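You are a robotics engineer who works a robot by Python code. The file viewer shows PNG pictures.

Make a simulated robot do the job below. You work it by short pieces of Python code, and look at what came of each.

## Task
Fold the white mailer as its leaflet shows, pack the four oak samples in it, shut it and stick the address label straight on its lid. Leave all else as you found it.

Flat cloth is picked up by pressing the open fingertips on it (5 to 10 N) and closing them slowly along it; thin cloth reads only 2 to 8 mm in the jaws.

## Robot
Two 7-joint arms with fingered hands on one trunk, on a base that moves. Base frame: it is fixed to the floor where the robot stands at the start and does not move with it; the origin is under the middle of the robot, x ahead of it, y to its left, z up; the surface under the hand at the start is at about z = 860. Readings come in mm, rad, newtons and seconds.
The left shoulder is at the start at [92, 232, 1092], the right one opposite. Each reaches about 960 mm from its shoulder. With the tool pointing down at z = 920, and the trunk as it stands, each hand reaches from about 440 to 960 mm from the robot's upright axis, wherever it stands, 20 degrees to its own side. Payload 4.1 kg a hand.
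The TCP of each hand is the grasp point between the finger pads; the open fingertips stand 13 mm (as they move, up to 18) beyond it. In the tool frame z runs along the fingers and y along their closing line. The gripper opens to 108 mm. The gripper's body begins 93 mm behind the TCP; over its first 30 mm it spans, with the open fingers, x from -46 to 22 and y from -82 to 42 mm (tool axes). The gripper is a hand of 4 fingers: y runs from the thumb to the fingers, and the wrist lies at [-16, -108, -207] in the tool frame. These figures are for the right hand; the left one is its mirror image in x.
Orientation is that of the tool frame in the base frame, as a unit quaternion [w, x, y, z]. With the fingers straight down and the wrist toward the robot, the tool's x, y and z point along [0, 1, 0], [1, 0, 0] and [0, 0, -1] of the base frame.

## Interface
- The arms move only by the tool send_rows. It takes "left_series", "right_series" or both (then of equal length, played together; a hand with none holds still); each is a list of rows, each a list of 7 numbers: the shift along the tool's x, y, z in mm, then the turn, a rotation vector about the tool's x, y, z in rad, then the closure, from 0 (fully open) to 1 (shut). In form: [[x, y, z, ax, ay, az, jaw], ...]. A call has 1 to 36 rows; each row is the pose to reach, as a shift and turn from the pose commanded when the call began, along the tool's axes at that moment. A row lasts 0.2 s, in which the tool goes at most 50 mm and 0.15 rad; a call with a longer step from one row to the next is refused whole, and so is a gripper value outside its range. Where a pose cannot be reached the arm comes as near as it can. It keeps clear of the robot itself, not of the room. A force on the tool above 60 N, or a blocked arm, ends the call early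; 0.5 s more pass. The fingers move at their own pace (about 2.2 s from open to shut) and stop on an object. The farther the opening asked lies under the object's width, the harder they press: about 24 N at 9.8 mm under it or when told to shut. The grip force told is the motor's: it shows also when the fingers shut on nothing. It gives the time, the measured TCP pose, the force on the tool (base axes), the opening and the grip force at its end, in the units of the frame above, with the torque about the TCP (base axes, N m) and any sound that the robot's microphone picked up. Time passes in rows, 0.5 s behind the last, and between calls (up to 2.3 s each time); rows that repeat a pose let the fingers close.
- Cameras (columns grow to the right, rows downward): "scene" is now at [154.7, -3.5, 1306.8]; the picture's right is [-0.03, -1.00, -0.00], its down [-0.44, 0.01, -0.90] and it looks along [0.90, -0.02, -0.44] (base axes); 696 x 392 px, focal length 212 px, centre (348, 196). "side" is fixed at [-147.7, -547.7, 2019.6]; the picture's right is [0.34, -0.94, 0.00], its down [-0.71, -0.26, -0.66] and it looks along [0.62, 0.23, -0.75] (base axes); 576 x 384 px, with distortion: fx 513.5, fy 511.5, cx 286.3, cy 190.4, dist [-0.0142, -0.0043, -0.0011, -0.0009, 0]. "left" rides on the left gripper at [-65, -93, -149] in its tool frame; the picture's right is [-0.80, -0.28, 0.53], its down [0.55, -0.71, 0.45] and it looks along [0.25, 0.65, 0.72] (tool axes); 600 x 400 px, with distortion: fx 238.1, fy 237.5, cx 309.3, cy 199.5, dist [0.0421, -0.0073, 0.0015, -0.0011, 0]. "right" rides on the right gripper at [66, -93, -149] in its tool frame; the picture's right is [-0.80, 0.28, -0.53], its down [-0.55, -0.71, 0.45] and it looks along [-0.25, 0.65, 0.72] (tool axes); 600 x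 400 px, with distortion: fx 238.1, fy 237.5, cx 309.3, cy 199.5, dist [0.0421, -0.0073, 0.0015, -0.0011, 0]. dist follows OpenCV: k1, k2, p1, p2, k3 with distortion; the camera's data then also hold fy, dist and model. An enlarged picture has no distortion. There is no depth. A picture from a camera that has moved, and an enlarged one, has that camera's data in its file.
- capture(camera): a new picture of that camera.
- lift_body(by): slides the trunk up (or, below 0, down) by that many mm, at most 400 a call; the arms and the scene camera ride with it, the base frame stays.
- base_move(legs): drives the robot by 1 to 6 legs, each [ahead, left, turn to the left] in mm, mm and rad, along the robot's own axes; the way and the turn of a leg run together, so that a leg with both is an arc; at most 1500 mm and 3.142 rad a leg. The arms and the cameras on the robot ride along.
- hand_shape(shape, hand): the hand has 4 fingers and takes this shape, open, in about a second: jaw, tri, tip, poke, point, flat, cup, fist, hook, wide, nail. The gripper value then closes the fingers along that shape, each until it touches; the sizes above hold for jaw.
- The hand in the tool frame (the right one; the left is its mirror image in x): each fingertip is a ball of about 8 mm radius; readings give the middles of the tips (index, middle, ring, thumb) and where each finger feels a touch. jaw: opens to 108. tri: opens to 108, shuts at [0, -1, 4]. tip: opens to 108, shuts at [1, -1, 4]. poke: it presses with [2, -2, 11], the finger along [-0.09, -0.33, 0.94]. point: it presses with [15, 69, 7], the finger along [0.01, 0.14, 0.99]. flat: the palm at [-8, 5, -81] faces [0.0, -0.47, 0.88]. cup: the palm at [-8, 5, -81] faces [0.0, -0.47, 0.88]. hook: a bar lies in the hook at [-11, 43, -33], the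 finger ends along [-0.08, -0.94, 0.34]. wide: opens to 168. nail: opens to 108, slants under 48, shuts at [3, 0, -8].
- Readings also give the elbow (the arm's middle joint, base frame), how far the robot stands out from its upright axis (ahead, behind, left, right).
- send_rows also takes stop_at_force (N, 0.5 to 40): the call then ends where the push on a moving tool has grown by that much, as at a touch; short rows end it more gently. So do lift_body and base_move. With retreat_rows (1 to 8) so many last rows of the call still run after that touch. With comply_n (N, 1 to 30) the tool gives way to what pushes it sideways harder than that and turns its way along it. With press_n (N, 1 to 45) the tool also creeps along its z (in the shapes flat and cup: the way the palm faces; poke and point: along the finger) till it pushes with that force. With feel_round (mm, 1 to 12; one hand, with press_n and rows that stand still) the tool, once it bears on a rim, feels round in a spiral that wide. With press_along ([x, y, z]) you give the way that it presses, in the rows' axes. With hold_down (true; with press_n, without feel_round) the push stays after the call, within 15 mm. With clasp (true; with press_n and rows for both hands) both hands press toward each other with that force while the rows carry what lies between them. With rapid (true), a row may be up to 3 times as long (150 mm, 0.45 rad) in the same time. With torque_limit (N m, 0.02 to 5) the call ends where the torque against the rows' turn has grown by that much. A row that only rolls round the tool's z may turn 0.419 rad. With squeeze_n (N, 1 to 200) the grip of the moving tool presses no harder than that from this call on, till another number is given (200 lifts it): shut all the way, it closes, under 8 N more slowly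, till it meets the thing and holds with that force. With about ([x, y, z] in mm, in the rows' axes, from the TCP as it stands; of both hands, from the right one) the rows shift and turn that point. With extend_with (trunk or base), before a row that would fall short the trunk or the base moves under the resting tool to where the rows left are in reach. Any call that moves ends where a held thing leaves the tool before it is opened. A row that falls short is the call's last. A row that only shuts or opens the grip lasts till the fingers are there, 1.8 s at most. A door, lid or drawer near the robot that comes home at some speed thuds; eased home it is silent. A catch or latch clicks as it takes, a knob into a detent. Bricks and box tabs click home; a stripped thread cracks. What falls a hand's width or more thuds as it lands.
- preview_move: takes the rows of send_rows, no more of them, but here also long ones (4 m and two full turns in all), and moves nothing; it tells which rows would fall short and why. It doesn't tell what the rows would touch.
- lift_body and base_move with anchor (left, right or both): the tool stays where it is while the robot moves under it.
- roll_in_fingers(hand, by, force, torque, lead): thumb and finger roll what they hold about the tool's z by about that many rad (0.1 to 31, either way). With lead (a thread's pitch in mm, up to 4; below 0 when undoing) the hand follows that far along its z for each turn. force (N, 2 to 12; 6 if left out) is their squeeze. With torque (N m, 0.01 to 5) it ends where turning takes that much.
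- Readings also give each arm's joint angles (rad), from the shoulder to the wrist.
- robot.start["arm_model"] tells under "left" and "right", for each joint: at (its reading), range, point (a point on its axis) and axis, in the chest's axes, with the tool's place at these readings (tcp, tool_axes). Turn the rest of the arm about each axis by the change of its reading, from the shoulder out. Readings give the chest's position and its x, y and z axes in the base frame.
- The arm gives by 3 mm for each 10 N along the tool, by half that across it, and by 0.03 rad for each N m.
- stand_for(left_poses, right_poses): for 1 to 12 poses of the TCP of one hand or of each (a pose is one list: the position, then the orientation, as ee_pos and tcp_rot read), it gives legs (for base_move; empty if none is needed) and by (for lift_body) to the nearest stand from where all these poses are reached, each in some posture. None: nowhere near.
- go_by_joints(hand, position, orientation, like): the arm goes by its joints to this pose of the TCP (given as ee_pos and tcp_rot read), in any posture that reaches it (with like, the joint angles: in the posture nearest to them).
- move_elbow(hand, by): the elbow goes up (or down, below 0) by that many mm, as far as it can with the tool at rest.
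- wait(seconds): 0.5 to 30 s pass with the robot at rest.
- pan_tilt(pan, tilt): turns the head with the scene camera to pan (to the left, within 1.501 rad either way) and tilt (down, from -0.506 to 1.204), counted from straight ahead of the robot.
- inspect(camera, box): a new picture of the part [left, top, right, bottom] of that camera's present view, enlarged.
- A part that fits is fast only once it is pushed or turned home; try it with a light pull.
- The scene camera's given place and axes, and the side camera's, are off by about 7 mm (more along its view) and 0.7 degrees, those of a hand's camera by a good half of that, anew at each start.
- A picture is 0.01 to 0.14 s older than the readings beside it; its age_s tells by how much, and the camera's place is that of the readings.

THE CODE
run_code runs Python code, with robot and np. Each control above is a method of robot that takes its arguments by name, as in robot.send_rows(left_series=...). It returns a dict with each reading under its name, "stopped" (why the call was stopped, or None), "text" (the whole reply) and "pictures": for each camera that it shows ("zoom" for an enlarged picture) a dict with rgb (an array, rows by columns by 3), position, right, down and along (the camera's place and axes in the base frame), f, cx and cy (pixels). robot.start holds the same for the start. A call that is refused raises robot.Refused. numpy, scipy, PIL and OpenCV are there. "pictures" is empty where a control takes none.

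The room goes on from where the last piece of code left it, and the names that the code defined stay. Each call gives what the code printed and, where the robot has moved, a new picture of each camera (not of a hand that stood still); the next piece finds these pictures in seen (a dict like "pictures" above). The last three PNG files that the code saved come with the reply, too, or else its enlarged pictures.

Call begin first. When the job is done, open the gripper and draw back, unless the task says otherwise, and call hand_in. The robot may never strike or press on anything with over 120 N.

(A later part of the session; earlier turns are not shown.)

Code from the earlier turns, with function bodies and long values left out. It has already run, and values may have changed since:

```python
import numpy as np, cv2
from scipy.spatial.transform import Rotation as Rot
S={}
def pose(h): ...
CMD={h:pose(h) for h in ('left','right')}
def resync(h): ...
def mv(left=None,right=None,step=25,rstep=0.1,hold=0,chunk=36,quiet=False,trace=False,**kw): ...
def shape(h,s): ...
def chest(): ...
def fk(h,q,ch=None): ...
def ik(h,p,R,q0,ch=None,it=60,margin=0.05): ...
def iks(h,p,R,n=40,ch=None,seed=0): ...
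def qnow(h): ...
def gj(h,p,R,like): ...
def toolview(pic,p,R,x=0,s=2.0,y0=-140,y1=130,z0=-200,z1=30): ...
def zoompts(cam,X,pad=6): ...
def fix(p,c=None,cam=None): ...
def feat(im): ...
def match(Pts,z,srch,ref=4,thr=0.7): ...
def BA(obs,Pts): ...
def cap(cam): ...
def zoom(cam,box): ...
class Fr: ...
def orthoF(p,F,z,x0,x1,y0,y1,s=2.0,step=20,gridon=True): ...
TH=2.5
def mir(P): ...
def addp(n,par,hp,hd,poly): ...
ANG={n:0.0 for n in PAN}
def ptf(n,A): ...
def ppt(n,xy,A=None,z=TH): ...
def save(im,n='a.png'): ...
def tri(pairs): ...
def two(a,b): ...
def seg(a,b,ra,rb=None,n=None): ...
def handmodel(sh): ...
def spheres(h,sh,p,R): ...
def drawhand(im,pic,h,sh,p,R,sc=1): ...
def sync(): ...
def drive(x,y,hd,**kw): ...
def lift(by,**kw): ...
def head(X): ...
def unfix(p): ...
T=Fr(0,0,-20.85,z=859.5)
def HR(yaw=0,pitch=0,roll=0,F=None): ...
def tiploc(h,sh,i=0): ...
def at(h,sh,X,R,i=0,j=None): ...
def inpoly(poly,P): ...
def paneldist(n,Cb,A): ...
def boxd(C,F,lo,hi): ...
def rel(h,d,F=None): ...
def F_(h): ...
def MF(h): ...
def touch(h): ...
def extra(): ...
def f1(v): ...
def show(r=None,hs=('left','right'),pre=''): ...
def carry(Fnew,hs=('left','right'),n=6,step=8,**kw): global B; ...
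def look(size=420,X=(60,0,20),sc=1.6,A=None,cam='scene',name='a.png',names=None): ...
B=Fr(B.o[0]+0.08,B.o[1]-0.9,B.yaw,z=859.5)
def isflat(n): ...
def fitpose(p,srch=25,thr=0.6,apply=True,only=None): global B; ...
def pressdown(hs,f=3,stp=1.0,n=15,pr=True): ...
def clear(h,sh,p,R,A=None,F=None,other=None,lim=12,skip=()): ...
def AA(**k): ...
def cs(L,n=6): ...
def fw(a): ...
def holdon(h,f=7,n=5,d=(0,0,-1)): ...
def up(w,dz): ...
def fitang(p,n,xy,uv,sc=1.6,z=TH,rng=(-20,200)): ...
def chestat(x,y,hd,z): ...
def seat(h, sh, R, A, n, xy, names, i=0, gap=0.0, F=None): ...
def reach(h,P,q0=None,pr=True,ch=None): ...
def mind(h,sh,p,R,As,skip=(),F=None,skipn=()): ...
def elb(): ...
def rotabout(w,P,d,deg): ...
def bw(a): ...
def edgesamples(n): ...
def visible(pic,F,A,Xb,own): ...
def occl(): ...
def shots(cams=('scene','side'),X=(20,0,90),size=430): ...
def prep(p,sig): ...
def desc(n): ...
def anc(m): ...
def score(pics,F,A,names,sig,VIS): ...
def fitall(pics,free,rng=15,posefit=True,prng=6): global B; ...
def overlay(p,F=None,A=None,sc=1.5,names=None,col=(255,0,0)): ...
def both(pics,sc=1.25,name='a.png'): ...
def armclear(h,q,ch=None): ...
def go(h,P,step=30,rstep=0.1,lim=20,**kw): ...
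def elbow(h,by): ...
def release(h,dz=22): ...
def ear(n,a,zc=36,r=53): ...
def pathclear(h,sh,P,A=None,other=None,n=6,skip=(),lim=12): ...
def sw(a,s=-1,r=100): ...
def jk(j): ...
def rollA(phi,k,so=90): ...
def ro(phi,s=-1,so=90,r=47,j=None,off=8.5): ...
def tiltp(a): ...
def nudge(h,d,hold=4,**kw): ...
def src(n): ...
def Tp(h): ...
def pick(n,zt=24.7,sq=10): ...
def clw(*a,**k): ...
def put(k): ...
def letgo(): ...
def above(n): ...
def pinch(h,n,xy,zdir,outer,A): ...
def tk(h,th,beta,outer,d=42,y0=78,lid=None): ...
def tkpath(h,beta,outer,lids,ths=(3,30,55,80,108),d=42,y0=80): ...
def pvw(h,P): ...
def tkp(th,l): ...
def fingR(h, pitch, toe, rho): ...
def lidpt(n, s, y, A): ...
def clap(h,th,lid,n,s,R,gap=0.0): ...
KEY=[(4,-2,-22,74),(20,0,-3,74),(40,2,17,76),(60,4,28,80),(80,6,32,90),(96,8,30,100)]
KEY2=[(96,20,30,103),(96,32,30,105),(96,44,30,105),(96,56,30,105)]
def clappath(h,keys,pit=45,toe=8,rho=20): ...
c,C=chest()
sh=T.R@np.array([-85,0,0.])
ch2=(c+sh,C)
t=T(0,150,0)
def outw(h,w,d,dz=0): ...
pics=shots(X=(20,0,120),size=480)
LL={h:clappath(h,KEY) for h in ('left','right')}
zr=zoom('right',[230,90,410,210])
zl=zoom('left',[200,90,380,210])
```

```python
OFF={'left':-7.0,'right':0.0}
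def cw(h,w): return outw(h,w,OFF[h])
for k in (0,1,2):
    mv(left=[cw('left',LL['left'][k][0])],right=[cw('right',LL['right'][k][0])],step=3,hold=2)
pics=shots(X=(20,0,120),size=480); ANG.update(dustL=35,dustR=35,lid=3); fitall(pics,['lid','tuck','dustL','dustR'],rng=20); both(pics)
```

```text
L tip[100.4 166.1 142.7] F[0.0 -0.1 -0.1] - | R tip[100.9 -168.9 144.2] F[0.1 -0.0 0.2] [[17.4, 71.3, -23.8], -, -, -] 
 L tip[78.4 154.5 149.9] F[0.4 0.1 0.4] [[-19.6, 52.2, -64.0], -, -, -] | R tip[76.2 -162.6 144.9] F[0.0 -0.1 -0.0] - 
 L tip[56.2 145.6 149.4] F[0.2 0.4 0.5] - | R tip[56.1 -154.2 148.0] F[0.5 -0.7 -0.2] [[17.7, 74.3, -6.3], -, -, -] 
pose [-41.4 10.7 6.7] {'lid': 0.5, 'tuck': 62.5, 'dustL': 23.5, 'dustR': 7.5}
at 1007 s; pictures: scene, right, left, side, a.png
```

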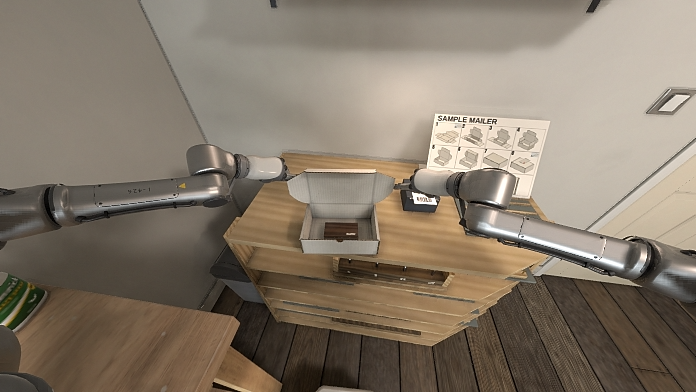

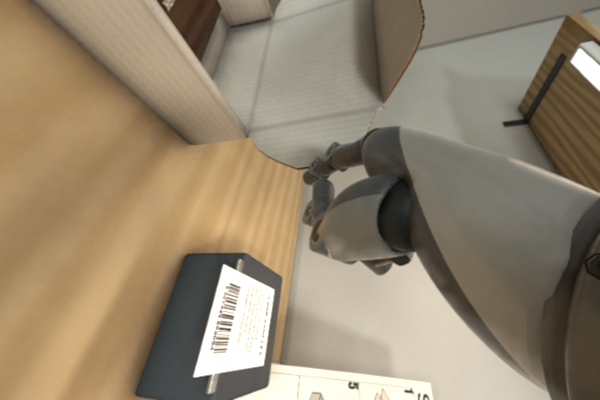

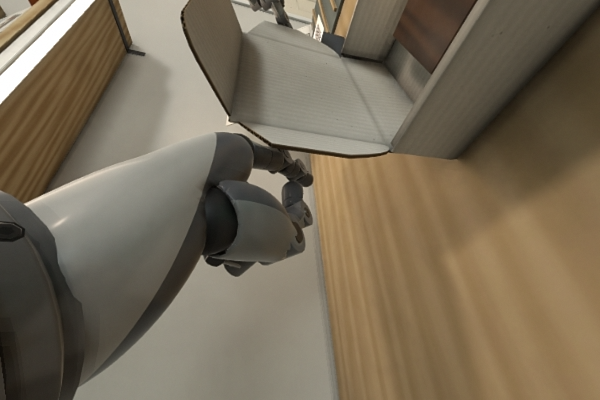

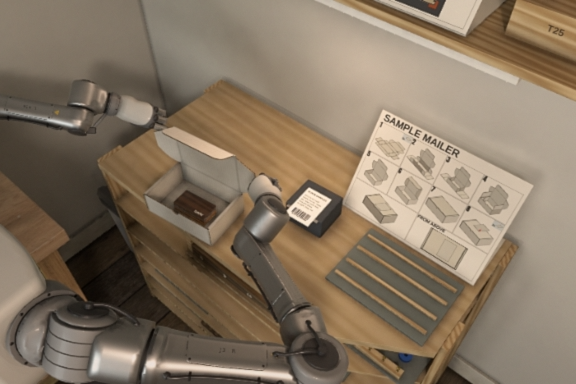

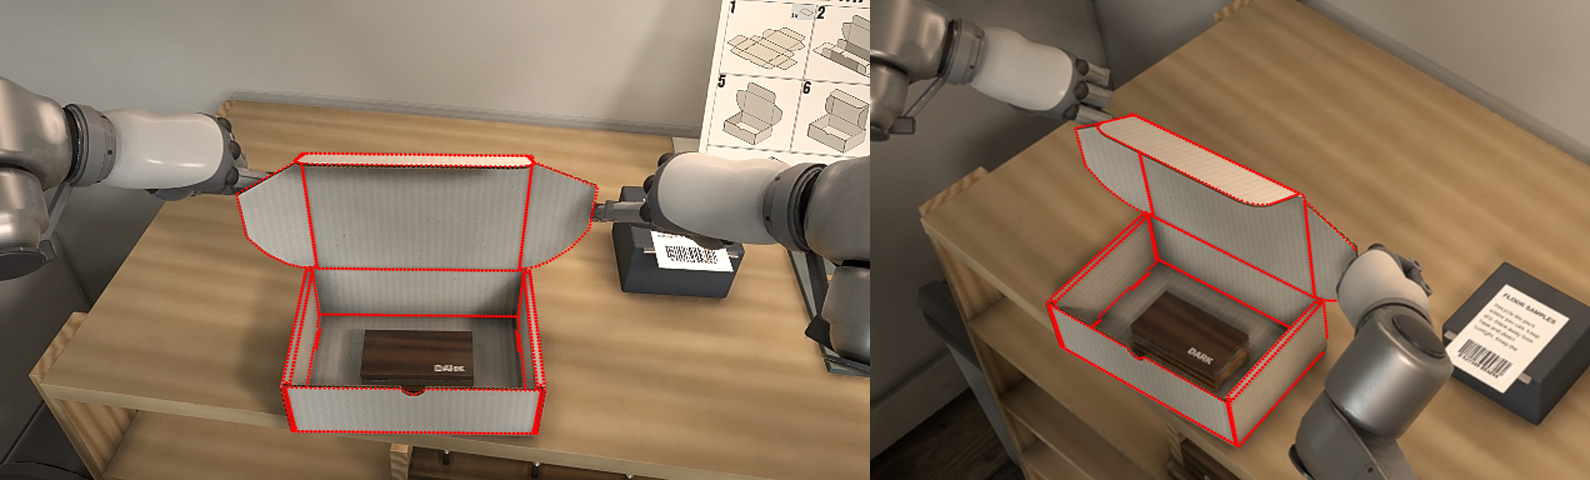

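```python
mv(left=[outw('left',CMD['left'],25)],right=[outw('right',CMD['right'],25)],step=4,quiet=True)
mv(left=[outw('left',CMD['left'],75,60)],right=[outw('right',CMD['right'],75,60)],step=15)
pics=shots(X=(20,0,120),size=480); ANG.update(dustL=5,dustR=2,lid=-2); fitall(pics,['lid','tuck','dustL','dustR'],rng=10); both(pics)
print(np.round(T.inv(B.o),1),B.yaw-T.yaw)
def dk(h,th,beta,outer=True,d=42,s=96,lid=0,lead=0):
    sg=-1 if h=='right' else 1; nm='dustR' if h=='right' else 'dustL'
    A=AA(dustL=th,dustR=th,lid=lid); b=np.radians(beta)
    w=pinch(h,nm,(145+s,sg*(105+d)),(-np.sin(b),-sg*np.cos(b)),outer,A)
    if lead:
        w2=pinch(h,nm,(145+s,sg*(105+d)),(-np.sin(b),-sg*np.cos(b)),outer,AA(dustL=th+lead,dustR=th+lead,lid=lid)); w=(w[0],w2[1])
    return w,A
c,C=chest()
for da in (0,90):
  ch2=(c+T.R@np.array([da,0,0.]),C)
  for beta in (15,30,45):
    for h in ('left','right'):
        L=[dk(h,th,beta,lead=max(0,15-th/3)) for th in (4,30,60,85,108)]
        sol=iks(h,*L[0][0],n=16,ch=ch2); seenq=[]
        for m,q,e in sol:
            key=np.sign(q[5])
            if key in seenq: continue
            seenq.append(key); o=reach(h,[l[0] for l in L],q0=q,pr=False,ch=ch2)
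            print(da,beta,h,'m',round(m,2),np.round(q,2),[round(x[0]) for x in o],np.round(o[-1][2],2),min(armclear(h,x[2],ch2) for x in o))
    if da==0:
        for w,A in L[2:]: print('     ',A['dustR'],cs([c_ for c_ in clear('right','jaw1',*w,A=A,lim=20) if not (c_[2]=='dustR')],6))
```

```text
L tip[112.7 224.8 211.4] F[-0.4 0.6 0.8] - | R tip[77.8 -274.9 209.4] F[-0.3 -1.3 1.0] - 
pose [-0.2 0.0 -0.1] {'lid': -2.5, 'tuck': 62.0, 'dustL': 18.5, 'dustR': 1.0}
[584.7 242.6   0. ] 8.096699431349156
0 15 left m 0.46 [ 0.94  0.96 -1.12  1.05 -0.35  1.55 -0.13] [0, 0, 0, 0, 0] [ 0.73  0.93 -1.22  2.25 -0.39 -1.15  0.12] (67.20653234612178, 'spray')
0 15 left m 0.13 [ 0.7   0.59  0.03  1.32  2.06 -1.88 -2.53] [0, 0, 0, 0, 0] [ 0.16 -0.08 -0.32  2.28 -0.12 -1.1  -1.36] (-58.0, 'bench')
0 15 right m 0.44 [ 1.1   0.72 -1.24  0.89 -0.34  1.57 -0.13] [0, 0, 0, 0, 0] [ 1.05  0.77 -1.5   2.13 -0.35 -1.18  0.3 ] (77.60505988781915, 'leaflet')
0 15 right m 0.17 [ 0.87  0.45 -0.15  1.18  2.02 -1.84 -2.59] [0, 0, 0, 0, 0] [ 0.23 -0.14 -0.49  2.14 -0.18 -1.05 -1.3 ] (77.71521190936733, 'leaflet')
      60 
      85 
      108 
0 30 left m 0.48 [ 1.06  1.   -1.21  1.07 -0.46  1.53  0.08] [0, 0, 0, 0, 0] [ 1.52  1.09 -2.02  2.29 -0.19 -1.07  0.85] (68.89347268348928, 'spray')
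0 30 left m 0.14 [ 0.78  0.67 -0.12  1.37  2.02 -1.87 -2.36] [0, 0, 0, 0, 0] [ 0.36  0.29 -0.46  2.31  0.05 -1.37 -0.8 ] (-42.02388563736963, 'bench')
0 30 right m 0.46 [ 1.21  0.74 -1.33  0.91 -0.44  1.55  0.07] [0, 0, 0, 0, 0] [ 1.72  0.8  -2.14  2.16 -0.14 -1.03  1.03] (73.07766224642978, 'leaflet')
0 30 right m 0.19 [ 0.96  0.52 -0.3   1.22  1.99 -1.82 -2.42] [0, 0, 0, 0, 0] [ 0.49  0.19 -0.63  2.17  0.01 -1.33 -0.75] (73.12553378075097, 'leaflet')
      60 tip2/lid:19.8
      85 tip2/lid:19.3 f2/tuck:19.9
      108 f2/tuck:10.5 tip2/lid:14.9 palm/tuck:18.3
0 45 left m 0.45 [ 1.19  0.99 -1.31  1.06 -0.58  1.56  0.28] [0, 0, 0, 0, 0] [ 2.    0.99 -2.5   2.2  -0.21 -0.7   1.41] (97.28232591352761, 'spray')
0 45 left m 0.11 [ 0.89  0.72 -0.28  1.38  1.98 -1.89 -2.2 ] [0, 0, 0, 0, 0] [ 0.55  0.58 -0.55  2.31  0.4  -1.45 -0.39] (34.74087527851066, 'bench')
0 45 right m 0.43 [ 1.33  0.72 -1.43  0.88 -0.54  1.58  0.26] [0, 0, 0, 0, 0] [ 2.11  0.67 -2.52  2.06 -0.25 -0.64  1.68] (66.8443775271594, 'leaflet')
0 45 right m 0.16 [ 1.07  0.55 -0.46  1.21  1.96 -1.85 -2.27] [0, 0, 0, 0, 0] [ 0.72  0.45 -0.73  2.17  0.37 -1.41 -0.35] (66.77139913454073, 'leaflet')
      60 f2/tuck:13.4 tip2/lid:14.3
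      85 f2/tuck:3.2 tip2/lid:13.6 palm/tuck:13.9
      108 f2/tuck:-7.8 palm/tuck:0.7 tip2/lid:9.4 f1/tuck:10.8 f2/lid:13.5 tip1/lid:18.8
90 15 left m 0.63 [ 0.74  1.16 -1.01  1.46 -0.38  1.38 -0.1 ] [0, 0, 0, 0, 3] [ 0.45  0.85 -1.12  2.46 -0.52 -1.26 -0.09] (45.515025566057716, 'spray')
90 15 left m 0.18 [ 0.47  0.62  0.14  1.7   2.14 -1.83 -2.37] [0, 0, 0, 0, 3] [ 0.45  0.85 -1.12  2.46 -0.52 -1.26 -0.09] (-37.43543404748084, 'bench')
90 15 right m 0.7 [ 0.95  0.92 -1.17  1.38 -0.39  1.31 -0.06] [0, 0, 0, 0, 0] [ 0.92  0.69 -1.52  2.34 -0.45 -1.42  0.16] (77.65898835148357, 'leaflet')
90 15 right m 0.29 [ 0.64  0.5  -0.13  1.64  2.08 -1.71 -2.4 ] [0, 0, 0, 0, 0] [ 0.09 -0.05 -0.73  2.33 -0.36 -1.11 -1.15] (76.11986645483128, 'table')
90 30 left m 0.64 [ 0.89  1.2  -1.1   1.48 -0.5   1.36  0.14] [0, 0, 0, 0, 16] [ 1.81  0.97 -2.52  2.46 -0.39 -1.29  1.22] (52.64328228036722, 'spray')
90 30 left m 0.19 [ 0.55  0.73 -0.    1.75  2.1  -1.81 -2.2 ] [0, 0, 0, 0, 16] [ 1.81  0.97 -2.52  2.46 -0.39 -1.29  1.22] (15.920934882148913, 'bench')
90 30 right m 0.71 [ 1.1   0.94 -1.27  1.4  -0.5   1.3   0.18] [0, 0, 0, 0, 0] [ 1.64  0.77 -2.1   2.41 -0.14 -1.34  0.95] (73.08128768385609, 'leaflet')
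90 30 right m 0.31 [ 0.75  0.6  -0.28  1.67  2.05 -1.7  -2.22] [0, 0, 0, 0, 0] [ 0.65  0.52 -1.06  2.41 -0.11 -1.45 -0.21] (70.4596204895102, 'table')
90 45 left m 0.6 [ 1.04  1.19 -1.19  1.47 -0.63  1.41  0.39] [0, 0, 0, 0, 0] [ 0.7   0.99 -0.54  2.39 -2.43  1.32  2.94] (82.33649650253454, 'spray')
90 45 left m 0.18 [ 0.66  0.81 -0.16  1.77  2.07 -1.83 -2.03] [0, 0, 0, 21, 9] [ 0.38 -0.35 -0.07  2.46 -0.07 -1.92 -1.35] (-3.6501205706227964, 'bench')
90 45 right m 0.66 [ 1.24  0.92 -1.37  1.37 -0.6   1.35  0.41] [0, 0, 0, 0, 0] [ 2.14  0.65 -2.51  2.34 -0.17 -0.91  1.61] (66.69882993084855, 'leaflet')
90 45 right m 0.28 [ 0.88  0.65 -0.43  1.67  2.03 -1.72 -2.04] [0, 0, 0, 0, 0] [ 0.63  0.41 -0.82  2.41  0.23 -1.6  -0.28] (58.221325412227216, 'table')
at 1011 s; pictures: scene, right, left, side, a.png
```

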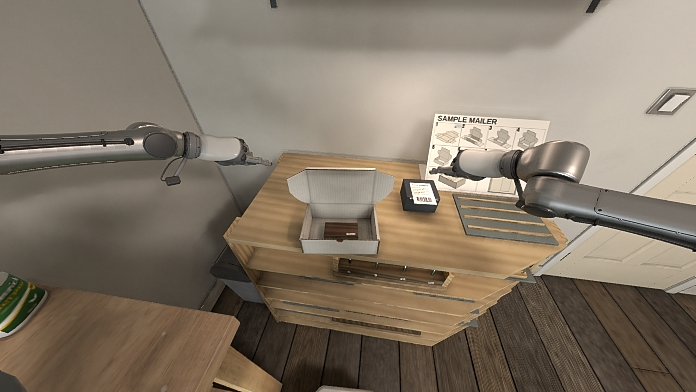

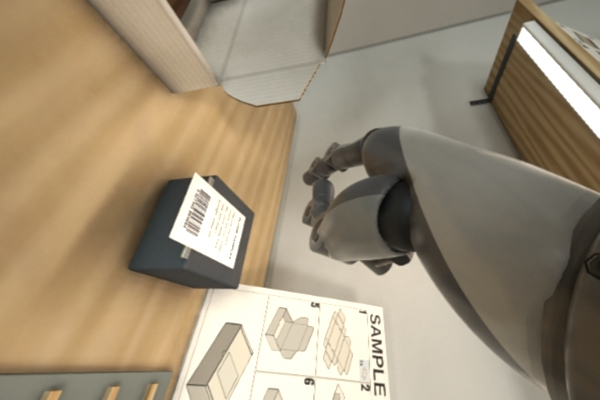

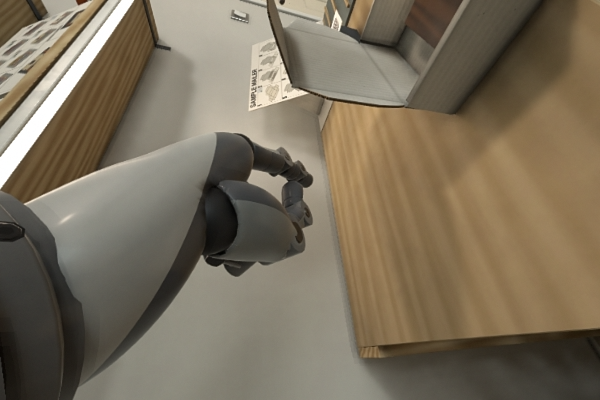

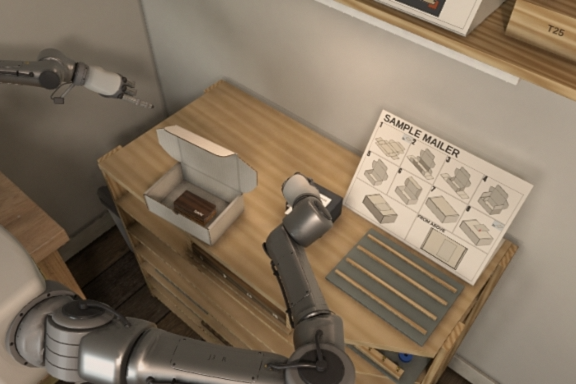

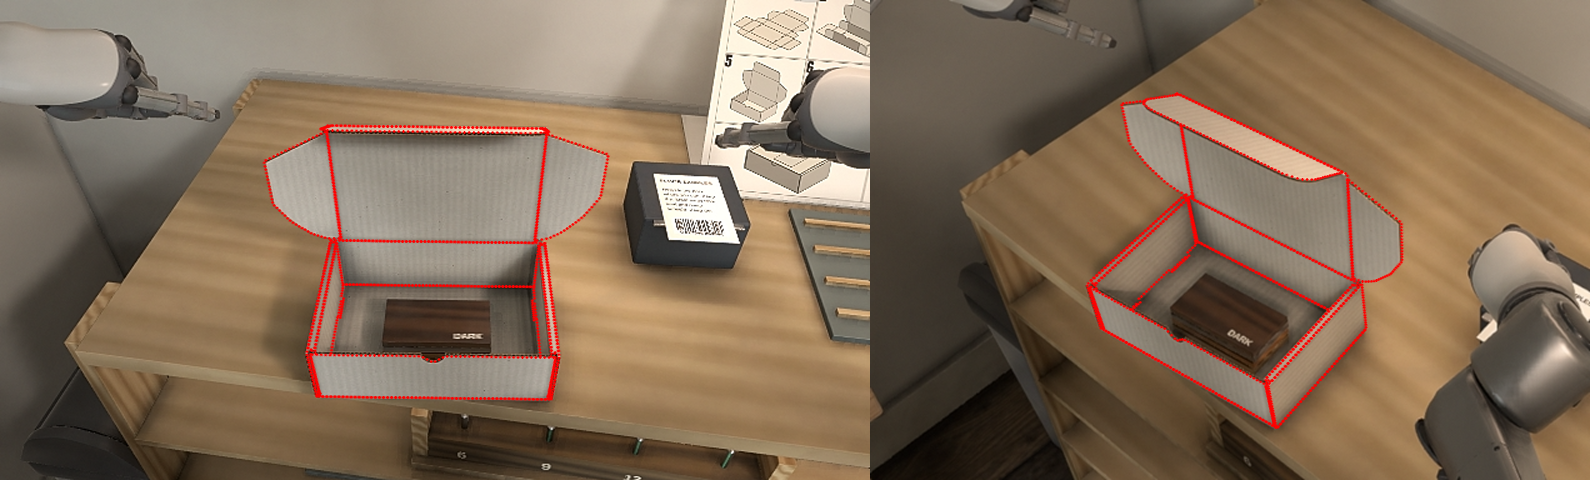

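```python
BETA=28
like={'left':[1.06,1.,-1.21,1.07,-0.46,1.53,0.08],'right':[1.21,0.74,-1.33,0.91,-0.44,1.55,0.07]}
PRE={};QP={}
for h in ('left','right'):
    th0=ANG['dustL' if h=='left' else 'dustR']
    w,A=dk(h,th0,BETA,lid=ANG['lid'],lead=max(0,18-th0))
    pre=(w[0]-85*w[1][:,2],w[1]); PRE[h]=(pre,w)
    q,e,er,pts=ik(h,pre[0],pre[1],np.array(like[h]),None); QP[h]=q
    print(h,'now',qnow(h),'->',np.round(q,2),round(e,1))
    for t in np.linspace(0,1,7):
        qq=qnow(h)*(1-t)+q*t; p,R,pts,_=fk(h,qq)
        print('  ',np.round(B.inv(p)),armclear(h,qq),cs(clear(h,'jaw0.5',p,R,lim=40),3))
    print('  at flap',cs(clear(h,'jaw0.6',*w,lim=25),6))
```

```text
left now [ 1.271  1.569 -1.405  1.981  1.909 -0.26  -1.141] -> [ 1.02  1.16 -1.17  1.15 -0.4   1.62  0.09] 0.1
   [114. 294. 213.] (134.62794760368865, 'spray') 
   [200. 307. 295.] (125.72257399788731, 'spray') 
   [228. 290. 372.] (116.41604674745415, 'spray') 
   [209. 250. 409.] (108.58449388480068, 'spray') 
   [161. 209. 386.] (103.34814584361737, 'spray') 
   [103. 191. 311.] (101.83678295684533, 'spray') 
   [ 45. 216. 209.] (105.20935583797203, 'spray') 
  at flap f0/dustL:17.6 tip0/dustL:18.1 tip3/dustL:19.5 tip1/dustL:20.4 tip2/dustL:20.7 th/dustL:21.5
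right now [ 0.983  1.44  -1.147  2.115  0.846 -0.384 -0.145] -> [ 1.2   0.87 -1.3   0.94 -0.39  1.67  0.08] 0.1
   [  64. -344.  213.] (284.84188401663886, 'leaflet') 
   [ 125. -315.  268.] (239.1528783796345, 'leaflet') 
   [ 151. -281.  306.] (198.05155986712796, 'leaflet') 
   [ 148. -246.  316.] (161.24535595402452, 'leaflet') 
   [ 127. -217.  296.] (128.59334031612548, 'leaflet') 
   [  95. -206.  255.] (99.80372061456853, 'leaflet') 
   [  58. -218.  209.] (74.7768040869438, 'leaflet') 
  at flap tip2/dustR:15.5 th/dustR:15.6 tip3/dustR:16.6 tip1/dustR:16.7 tip0/dustR:19.2 f0/dustR:19.9
at 1011 s; pictures: none, as the robot has not moved
```

```python
for h in ('left','right'):
    shape(h,'jaw')
mv(left=[(CMD['left'][0],CMD['left'][1],0.55)],right=[(CMD['right'][0],CMD['right'][1],0.55)],hold=3,quiet=True,squeeze_n=20)
for h in ('right','left'):
    pre=PRE[h][0]; r=gj(h,pre[0],pre[1],QP[h]); print(h,r['stopped'],qnow(h),np.round(T.inv(S[h+'_elbow'])),armclear(h,qnow(h)))
show()
pics=shots(X=(20,0,120),size=480); fitall(pics,['lid','tuck','dustL','dustR'],rng=6); both(pics)
```

```text
right None [ 1.201  0.89  -1.286  0.969 -0.4    1.656  0.098] [ 436. -274.  331.] (79.0623796943039, 'leaflet')
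left None [ 1.004  1.168 -1.138  1.176 -0.408  1.609  0.108] [282. 704. 332.] (99.7861753516691, 'spray')
 L tip[16.5 207.9 201.6] F[-0.6 -0.5 -0.3] - w48.7 g0.2 | R tip[29.2 -207.6 200.2] F[-0.3 0.4 1.2] - w48.2 g0.1 
pose [-0.1 -0.1 -0.1] {'lid': -2.5, 'tuck': 62.0, 'dustL': 19.5, 'dustR': 0.0}
at 1022 s; pictures: scene, right, left, side, a.png
```

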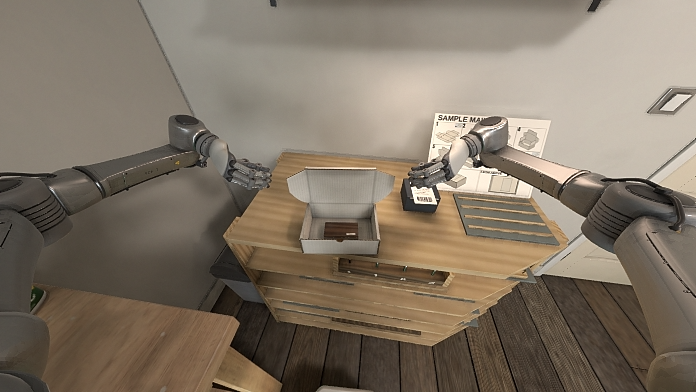

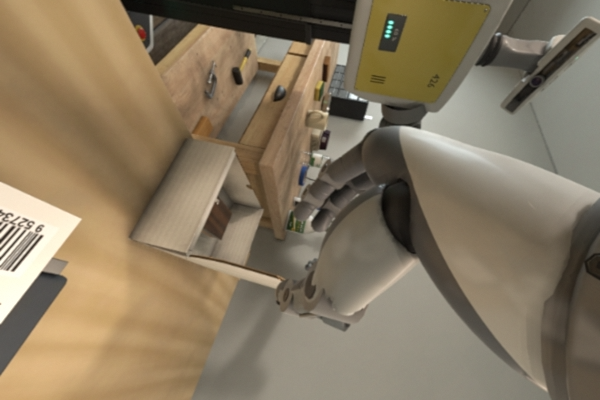

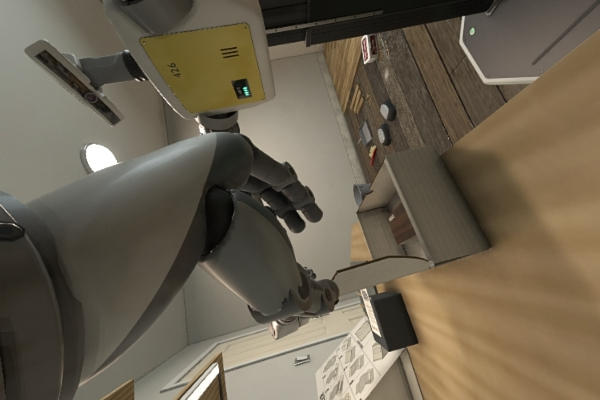

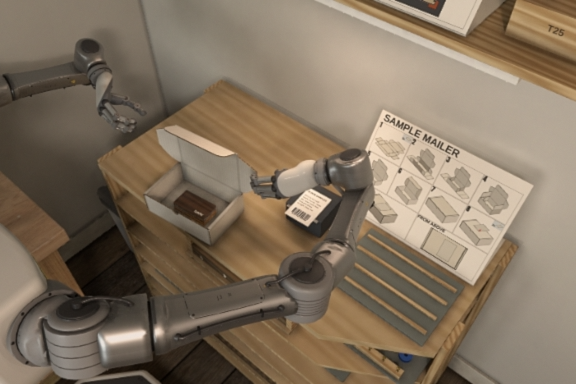

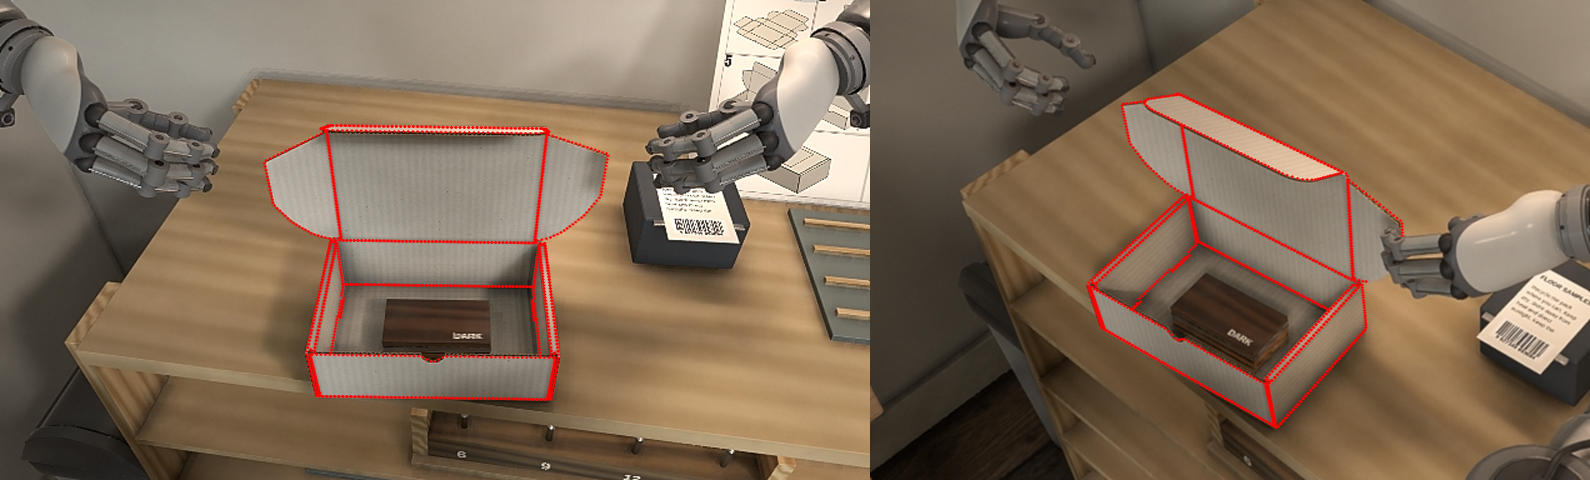

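```python
D0,S0=45,92
W0={}
for h in ('left','right'):
    th0=ANG['dustL' if h=='left' else 'dustR']
    w,A=dk(h,th0,BETA,d=D0,s=S0,lid=ANG['lid'],lead=max(0,18-th0)); W0[h]=w
mv(**{h:[(W0[h][0],W0[h][1],0.55)] for h in W0},step=10,hold=2,stop_at_force=4)
zr=zoom('right',[170,130,410,350]); zl=zoom('left',[200,130,440,350]); save(np.hstack([zl['rgb'],zr['rgb']]),'a.png')
mv(**{h:[(W0[h][0],W0[h][1],0.85)] for h in W0},hold=2,quiet=True)
mv(**{h:[(W0[h][0],W0[h][1],1.0)] for h in W0},hold=3)
pics=shots(X=(20,0,120),size=480); fitall(pics,['lid','tuck','dustL','dustR'],rng=12); both(pics,name='b.png')
```

```text
L tip[34.3 137.7 156.0] F[0.1 0.1 0.1] - w48.7 g0.0 | R tip[50.9 -138.3 155.6] F[-0.2 -0.2 -0.3] - w48.2 g0.0 
 L tip[57.4 146.9 156.3] F[0.5 -0.3 0.4] [[-8.8, 0.3, 3.1], [8.8, -0.1, 2.7], [28.0, -2.7, 0.1], [-1.1, -3.3, 2.4]] w1.9 g20.6 | R tip[75.8 -147.3 154.3] F[-0.4 0.7 0.1] [[8.0, -0.1, 5.5], [-10.9, 1.4, 4.9], [-27.7, 2.6, 1.5], [0.8, -2.6, 1.5]] w0.0 g19.6 
pose [-0.8 -0.7 1.0] {'lid': -6.0, 'tuck': 62.5, 'dustL': 21.0, 'dustR': 8.5}
at 1030 s; pictures: scene, right, left, side, a.png, b.png
```

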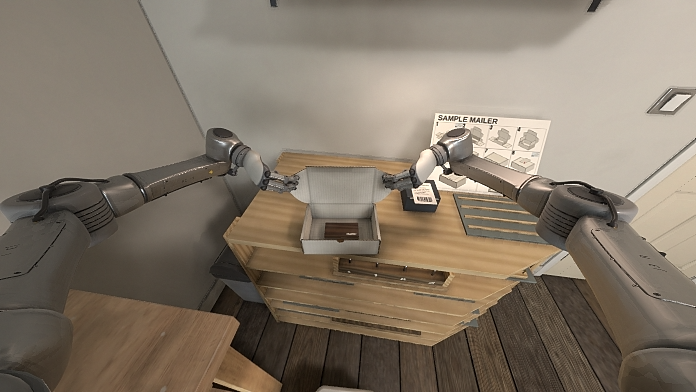

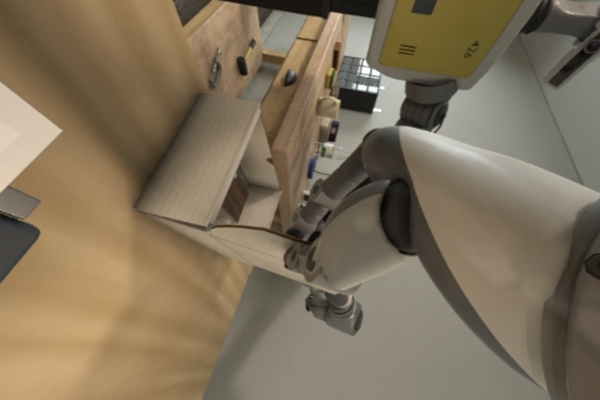

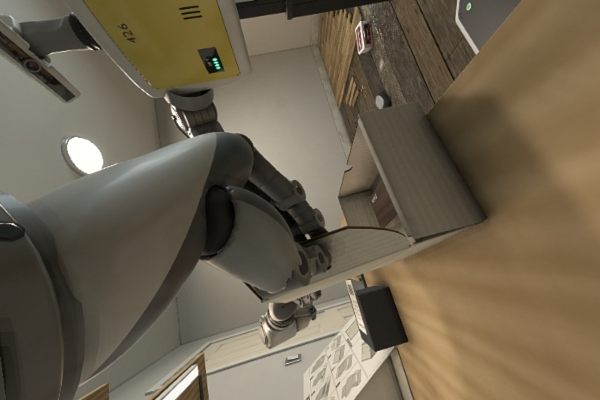

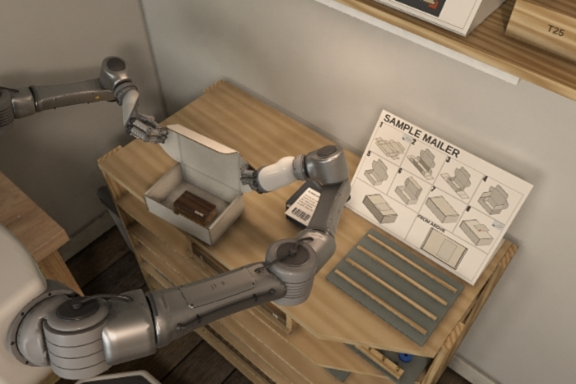

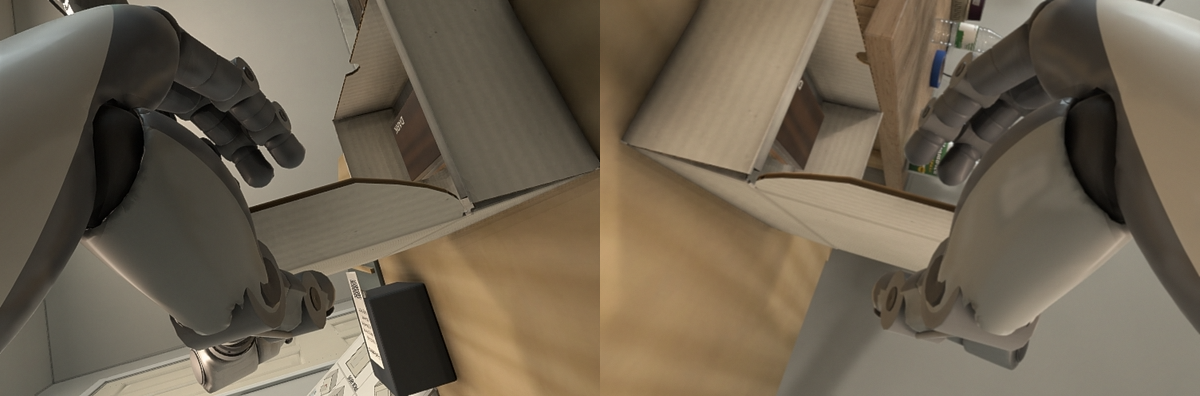

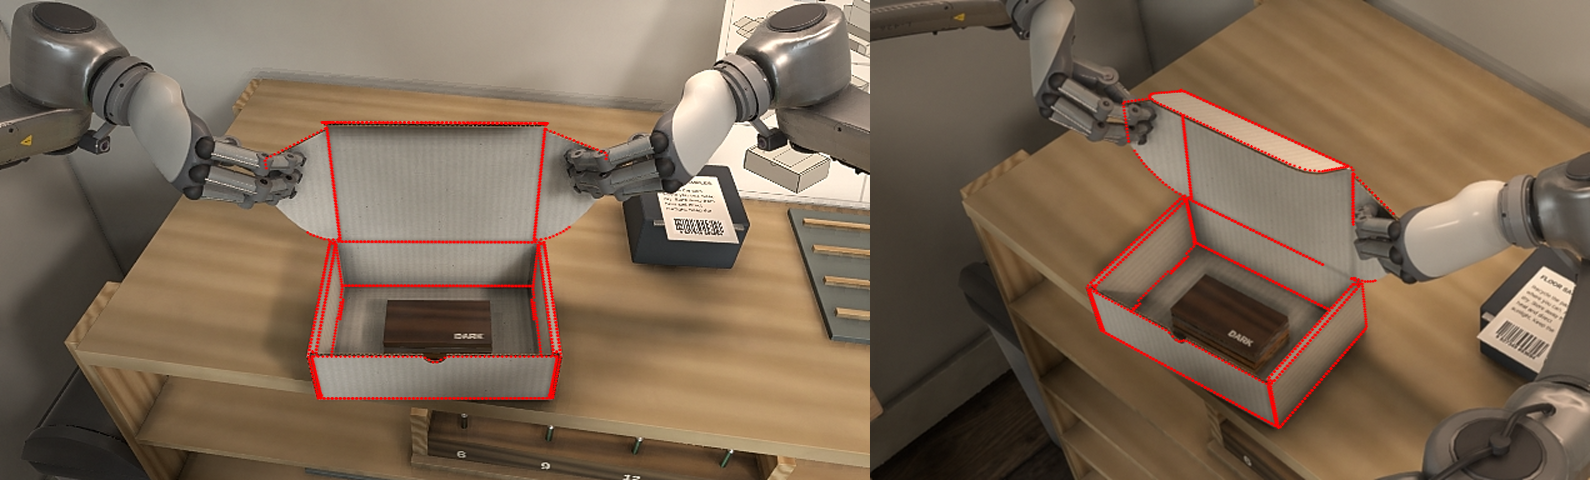

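```python
def dW(h,th,lid=-2.5,lead=0):
    w,A=dk(h,th,BETA,d=D0,s=S0,lid=lid,lead=lead); return (w[0],w[1],1.0)
Bfix=B
for h in ('left','right'): print(h,pvw(h,[dW(h,t) for t in (30,50,70,90,112)]))
for thL,thR,ld in ((26,15,10),(35,30,6),(50,50,3)):
    mv(left=[dW('left',thL,lead=ld/2)],right=[dW('right',thR,lead=ld)],step=5,rstep=0.05,hold=2)
print(armclear('left',qnow('left')),armclear('right',qnow('right')),qnow('left'),qnow('right'))
pics=shots(X=(20,0,120),size=480); ANG.update(dustL=45,dustR=42,lid=-2); fitall(pics,['lid','tuck','dustL','dustR'],rng=15); both(pics)
```

```text
left every row is in reach
right every row is in reach
 L tip[54.9 143.6 157.3] F[0.7 -2.7 1.2] [[-7.3, -1.0, 2.9], [9.4, -0.7, 3.0], [26.4, -1.5, 0.7], [-1.0, -4.6, 1.4]] w1.9 g19.9 | R tip[63.5 -145.3 155.7] F[0.0 2.7 0.2] [[7.5, 0.1, 4.7], [-9.6, 0.2, 5.0], [-27.1, 2.3, 1.8], [1.3, -3.2, 3.0]] w0.0 g20.1 
 L tip[50.0 137.6 158.2] F[0.0 0.1 1.1] [[-6.1, -0.9, 4.3], [9.1, -1.2, 2.6], [27.0, -1.4, 0.4], [-1.2, -4.7, 2.1]] w1.1 g19.7 | R tip[53.2 -144.1 155.2] F[0.5 -0.5 1.4] [[10.3, -1.4, 4.7], [-10.7, 1.2, 5.2], [-27.8, 2.4, 1.0], [0.8, -4.0, 2.3]] w0.0 g19.9 
 L tip[38.4 129.3 156.9] F[0.4 1.5 3.0] [[-9.3, -2.1, 3.3], [9.3, -2.5, 3.6], [26.6, -1.9, -0.2], [-0.6, -5.1, 2.3]] w1.3 g20.0 | R tip[41.6 -129.9 158.5] F[-0.3 -2.9 0.8] [[5.7, -0.7, 5.7], [-10.9, 0.1, 3.6], [-27.5, 0.9, 0.3], [1.0, -3.7, 1.3]] w0.0 g20.4 
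(69.11180870098026, 'spray') (190.20359366871648, 'disp') [ 0.785  1.269 -1.049  1.758 -0.511  0.639  0.443] [ 0.993  1.026 -1.183  1.623 -0.578  0.661  0.522]
pose [-4.7 3.0 -1.0] {'lid': -4.5, 'tuck': 62.0, 'dustL': 52.0, 'dustR': 42.0}
at 1036 s; pictures: scene, right, left, side, a.png
```

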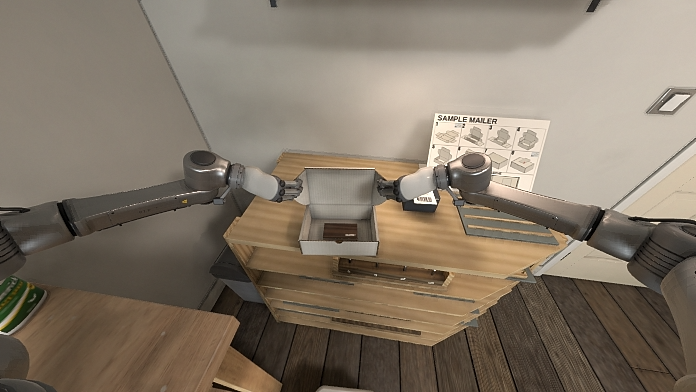

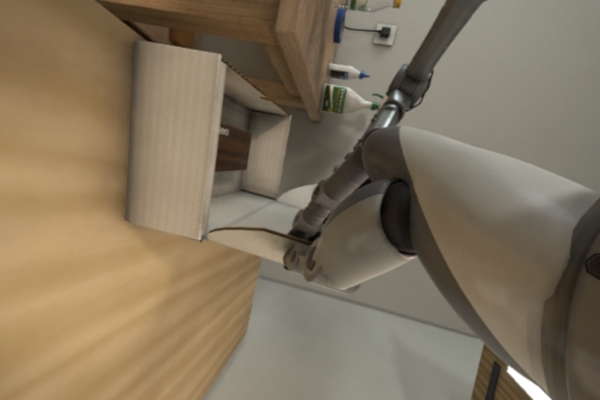

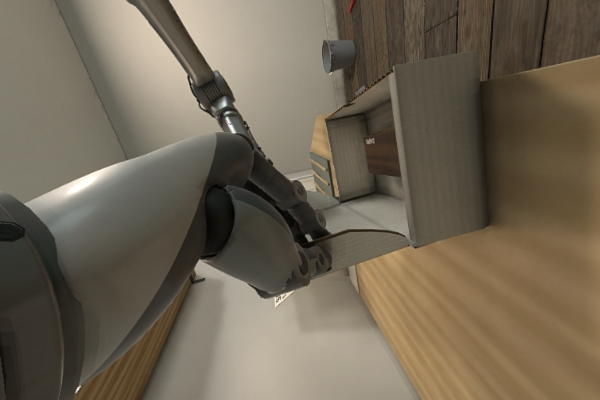

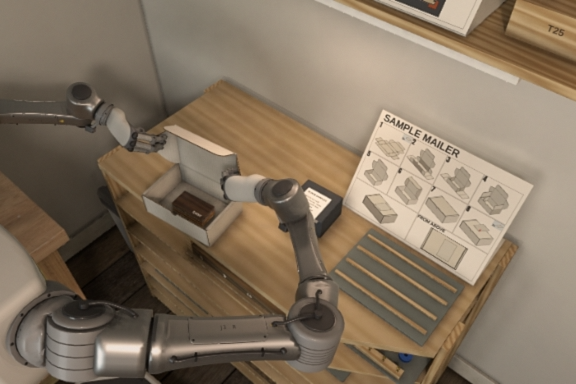

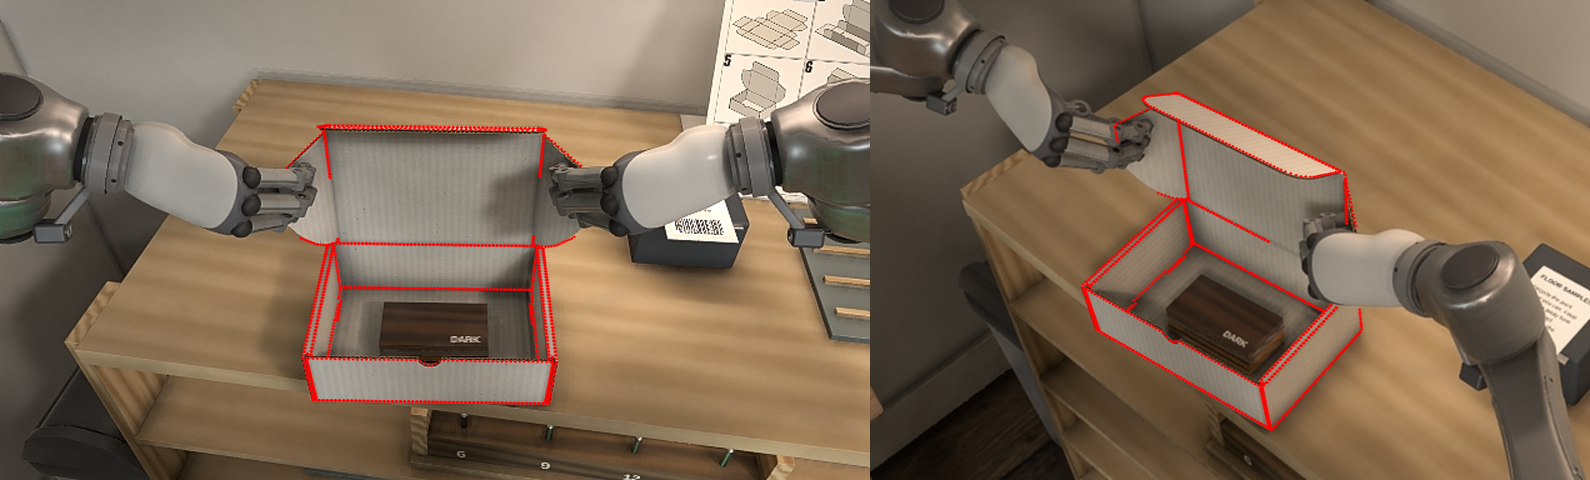

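```python
elbow('left',70)
t=T(632,228,0); Btar=Fr(t[0],t[1],T.yaw+4,z=Bfix.o[2])
def Fmix(F0,F1,u):
    o=F0.o+(F1.o-F0.o)*u; return Fr(o[0],o[1],F0.yaw+(F1.yaw-F0.yaw)*u,z=o[2])
def dWF(h,th,F,lid=-2.5,lead=0):
    global B
    Bs=B; B=F
    try: return dW(h,th,lid,lead)
    finally: B=Bs
seqs=[(58,0.3),(66,0.6),(75,0.85),(85,1.0)]
PP={h:[dWF(h,th,Fmix(Bfix,Btar,u),lead=2) for th,u in seqs] for h in ('left','right')}
for h in PP:
    print(h,pvw(h,PP[h]+[dWF(h,110,Btar)]),[(round(armclear(h,o[2])[0])) for o in reach(h,PP[h]+[dWF(h,110,Btar)],pr=False)])
for k in range(len(seqs)):
    r=mv(left=[PP['left'][k]],right=[PP['right'][k]],step=5,rstep=0.05,hold=2)
    m=armclear('left',qnow('left'))
    if r['stopped'] or m[0]<35: print('halt',m); break
print(armclear('left',qnow('left')),armclear('right',qnow('right')),qnow('left'),qnow('right'))
B=Fmix(Bfix,Btar,seqs[k][1]*0.85)
pics=shots(X=(20,0,120),size=480); ANG.update(dustL=seqs[k][0],dustR=seqs[k][0]-5,lid=-6); fitall(pics,['lid','tuck','dustL','dustR'],rng=15,prng=10); both(pics)
print(np.round(T.inv(B.o),1),B.yaw-T.yaw)
```

```text
left elbow T [230. 732. 349.] [ 0.929  1.328 -1.274  1.806 -0.293  0.567  0.262] 
left every row is in reach [79, 87, 100, 124, 196]
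right every row is in reach [199, 214, 231, 236, 238]
 L tip[55.1 115.2 158.2] F[-1.2 3.0 4.5] [[-9.0, -1.0, 3.1], [8.7, -2.3, 2.6], [26.3, -2.1, -0.2], [-1.3, -4.1, 2.0]] w1.4 g20.6 | R tip[54.3 -133.8 155.9] F[-0.1 -2.0 0.7] [[10.6, 0.5, 5.0], [-10.1, -0.2, 5.4], [-28.5, 0.6, -0.1], [0.9, -3.6, 2.7]] w0.0 g19.8 
 L tip[69.8 103.3 158.4] F[-0.5 1.7 2.9] [[-8.8, -0.6, 2.7], [8.6, -2.1, 3.0], [26.8, -2.2, 0.2], [-1.8, -4.6, 1.4]] w1.7 g19.7 | R tip[64.2 -133.0 155.6] F[-0.6 -1.0 0.9] [[9.8, -1.1, 5.5], [-8.9, -0.1, 4.6], [-28.2, 1.8, 0.1], [0.9, -3.4, 2.5]] w0.0 g20.0 
 L tip[80.9 90.5 159.0] F[-0.9 1.7 3.9] [[-9.0, -0.6, 3.0], [8.8, -2.0, 1.5], [26.7, -2.3, 0.3], [-1.2, -3.8, 1.3]] w2.0 g20.5 | R tip[73.7 -133.2 158.5] F[-0.5 0.1 0.5] [[8.3, -1.1, 4.6], [-9.9, 0.7, 5.3], [-28.6, 1.7, 0.7], [1.0, -4.1, 0.7]] w0.0 g20.4 
 L tip[88.4 77.7 159.4] F[-0.4 1.4 3.4] [[-8.0, -0.3, 3.0], [8.9, -1.3, 1.9], [26.8, -1.8, 0.4], [-0.9, -3.8, 3.2]] w1.8 g20.2 | R tip[78.8 -128.3 158.5] F[-0.9 0.1 1.8] [[7.4, -1.0, 4.7], [-11.2, 0.6, 5.5], [-27.1, 2.2, 0.2], [2.2, -4.3, 0.9]] w0.5 g19.8 
(121.70471038218196, 'spray') (239.47251540901834, 'table') [ 1.234  1.225 -1.63   2.012 -0.297 -0.278  0.585] [ 1.576  1.03  -1.993  1.948 -0.545 -0.431  1.068]
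pose [-1.8 7.6 -1.4] {'lid': -6.0, 'tuck': 62.0, 'dustL': 93.5, 'dustR': 71.0}
[622.4 237.4   0. ] 3.337198223783446
at 1045 s; pictures: scene, right, left, side, a.png
```

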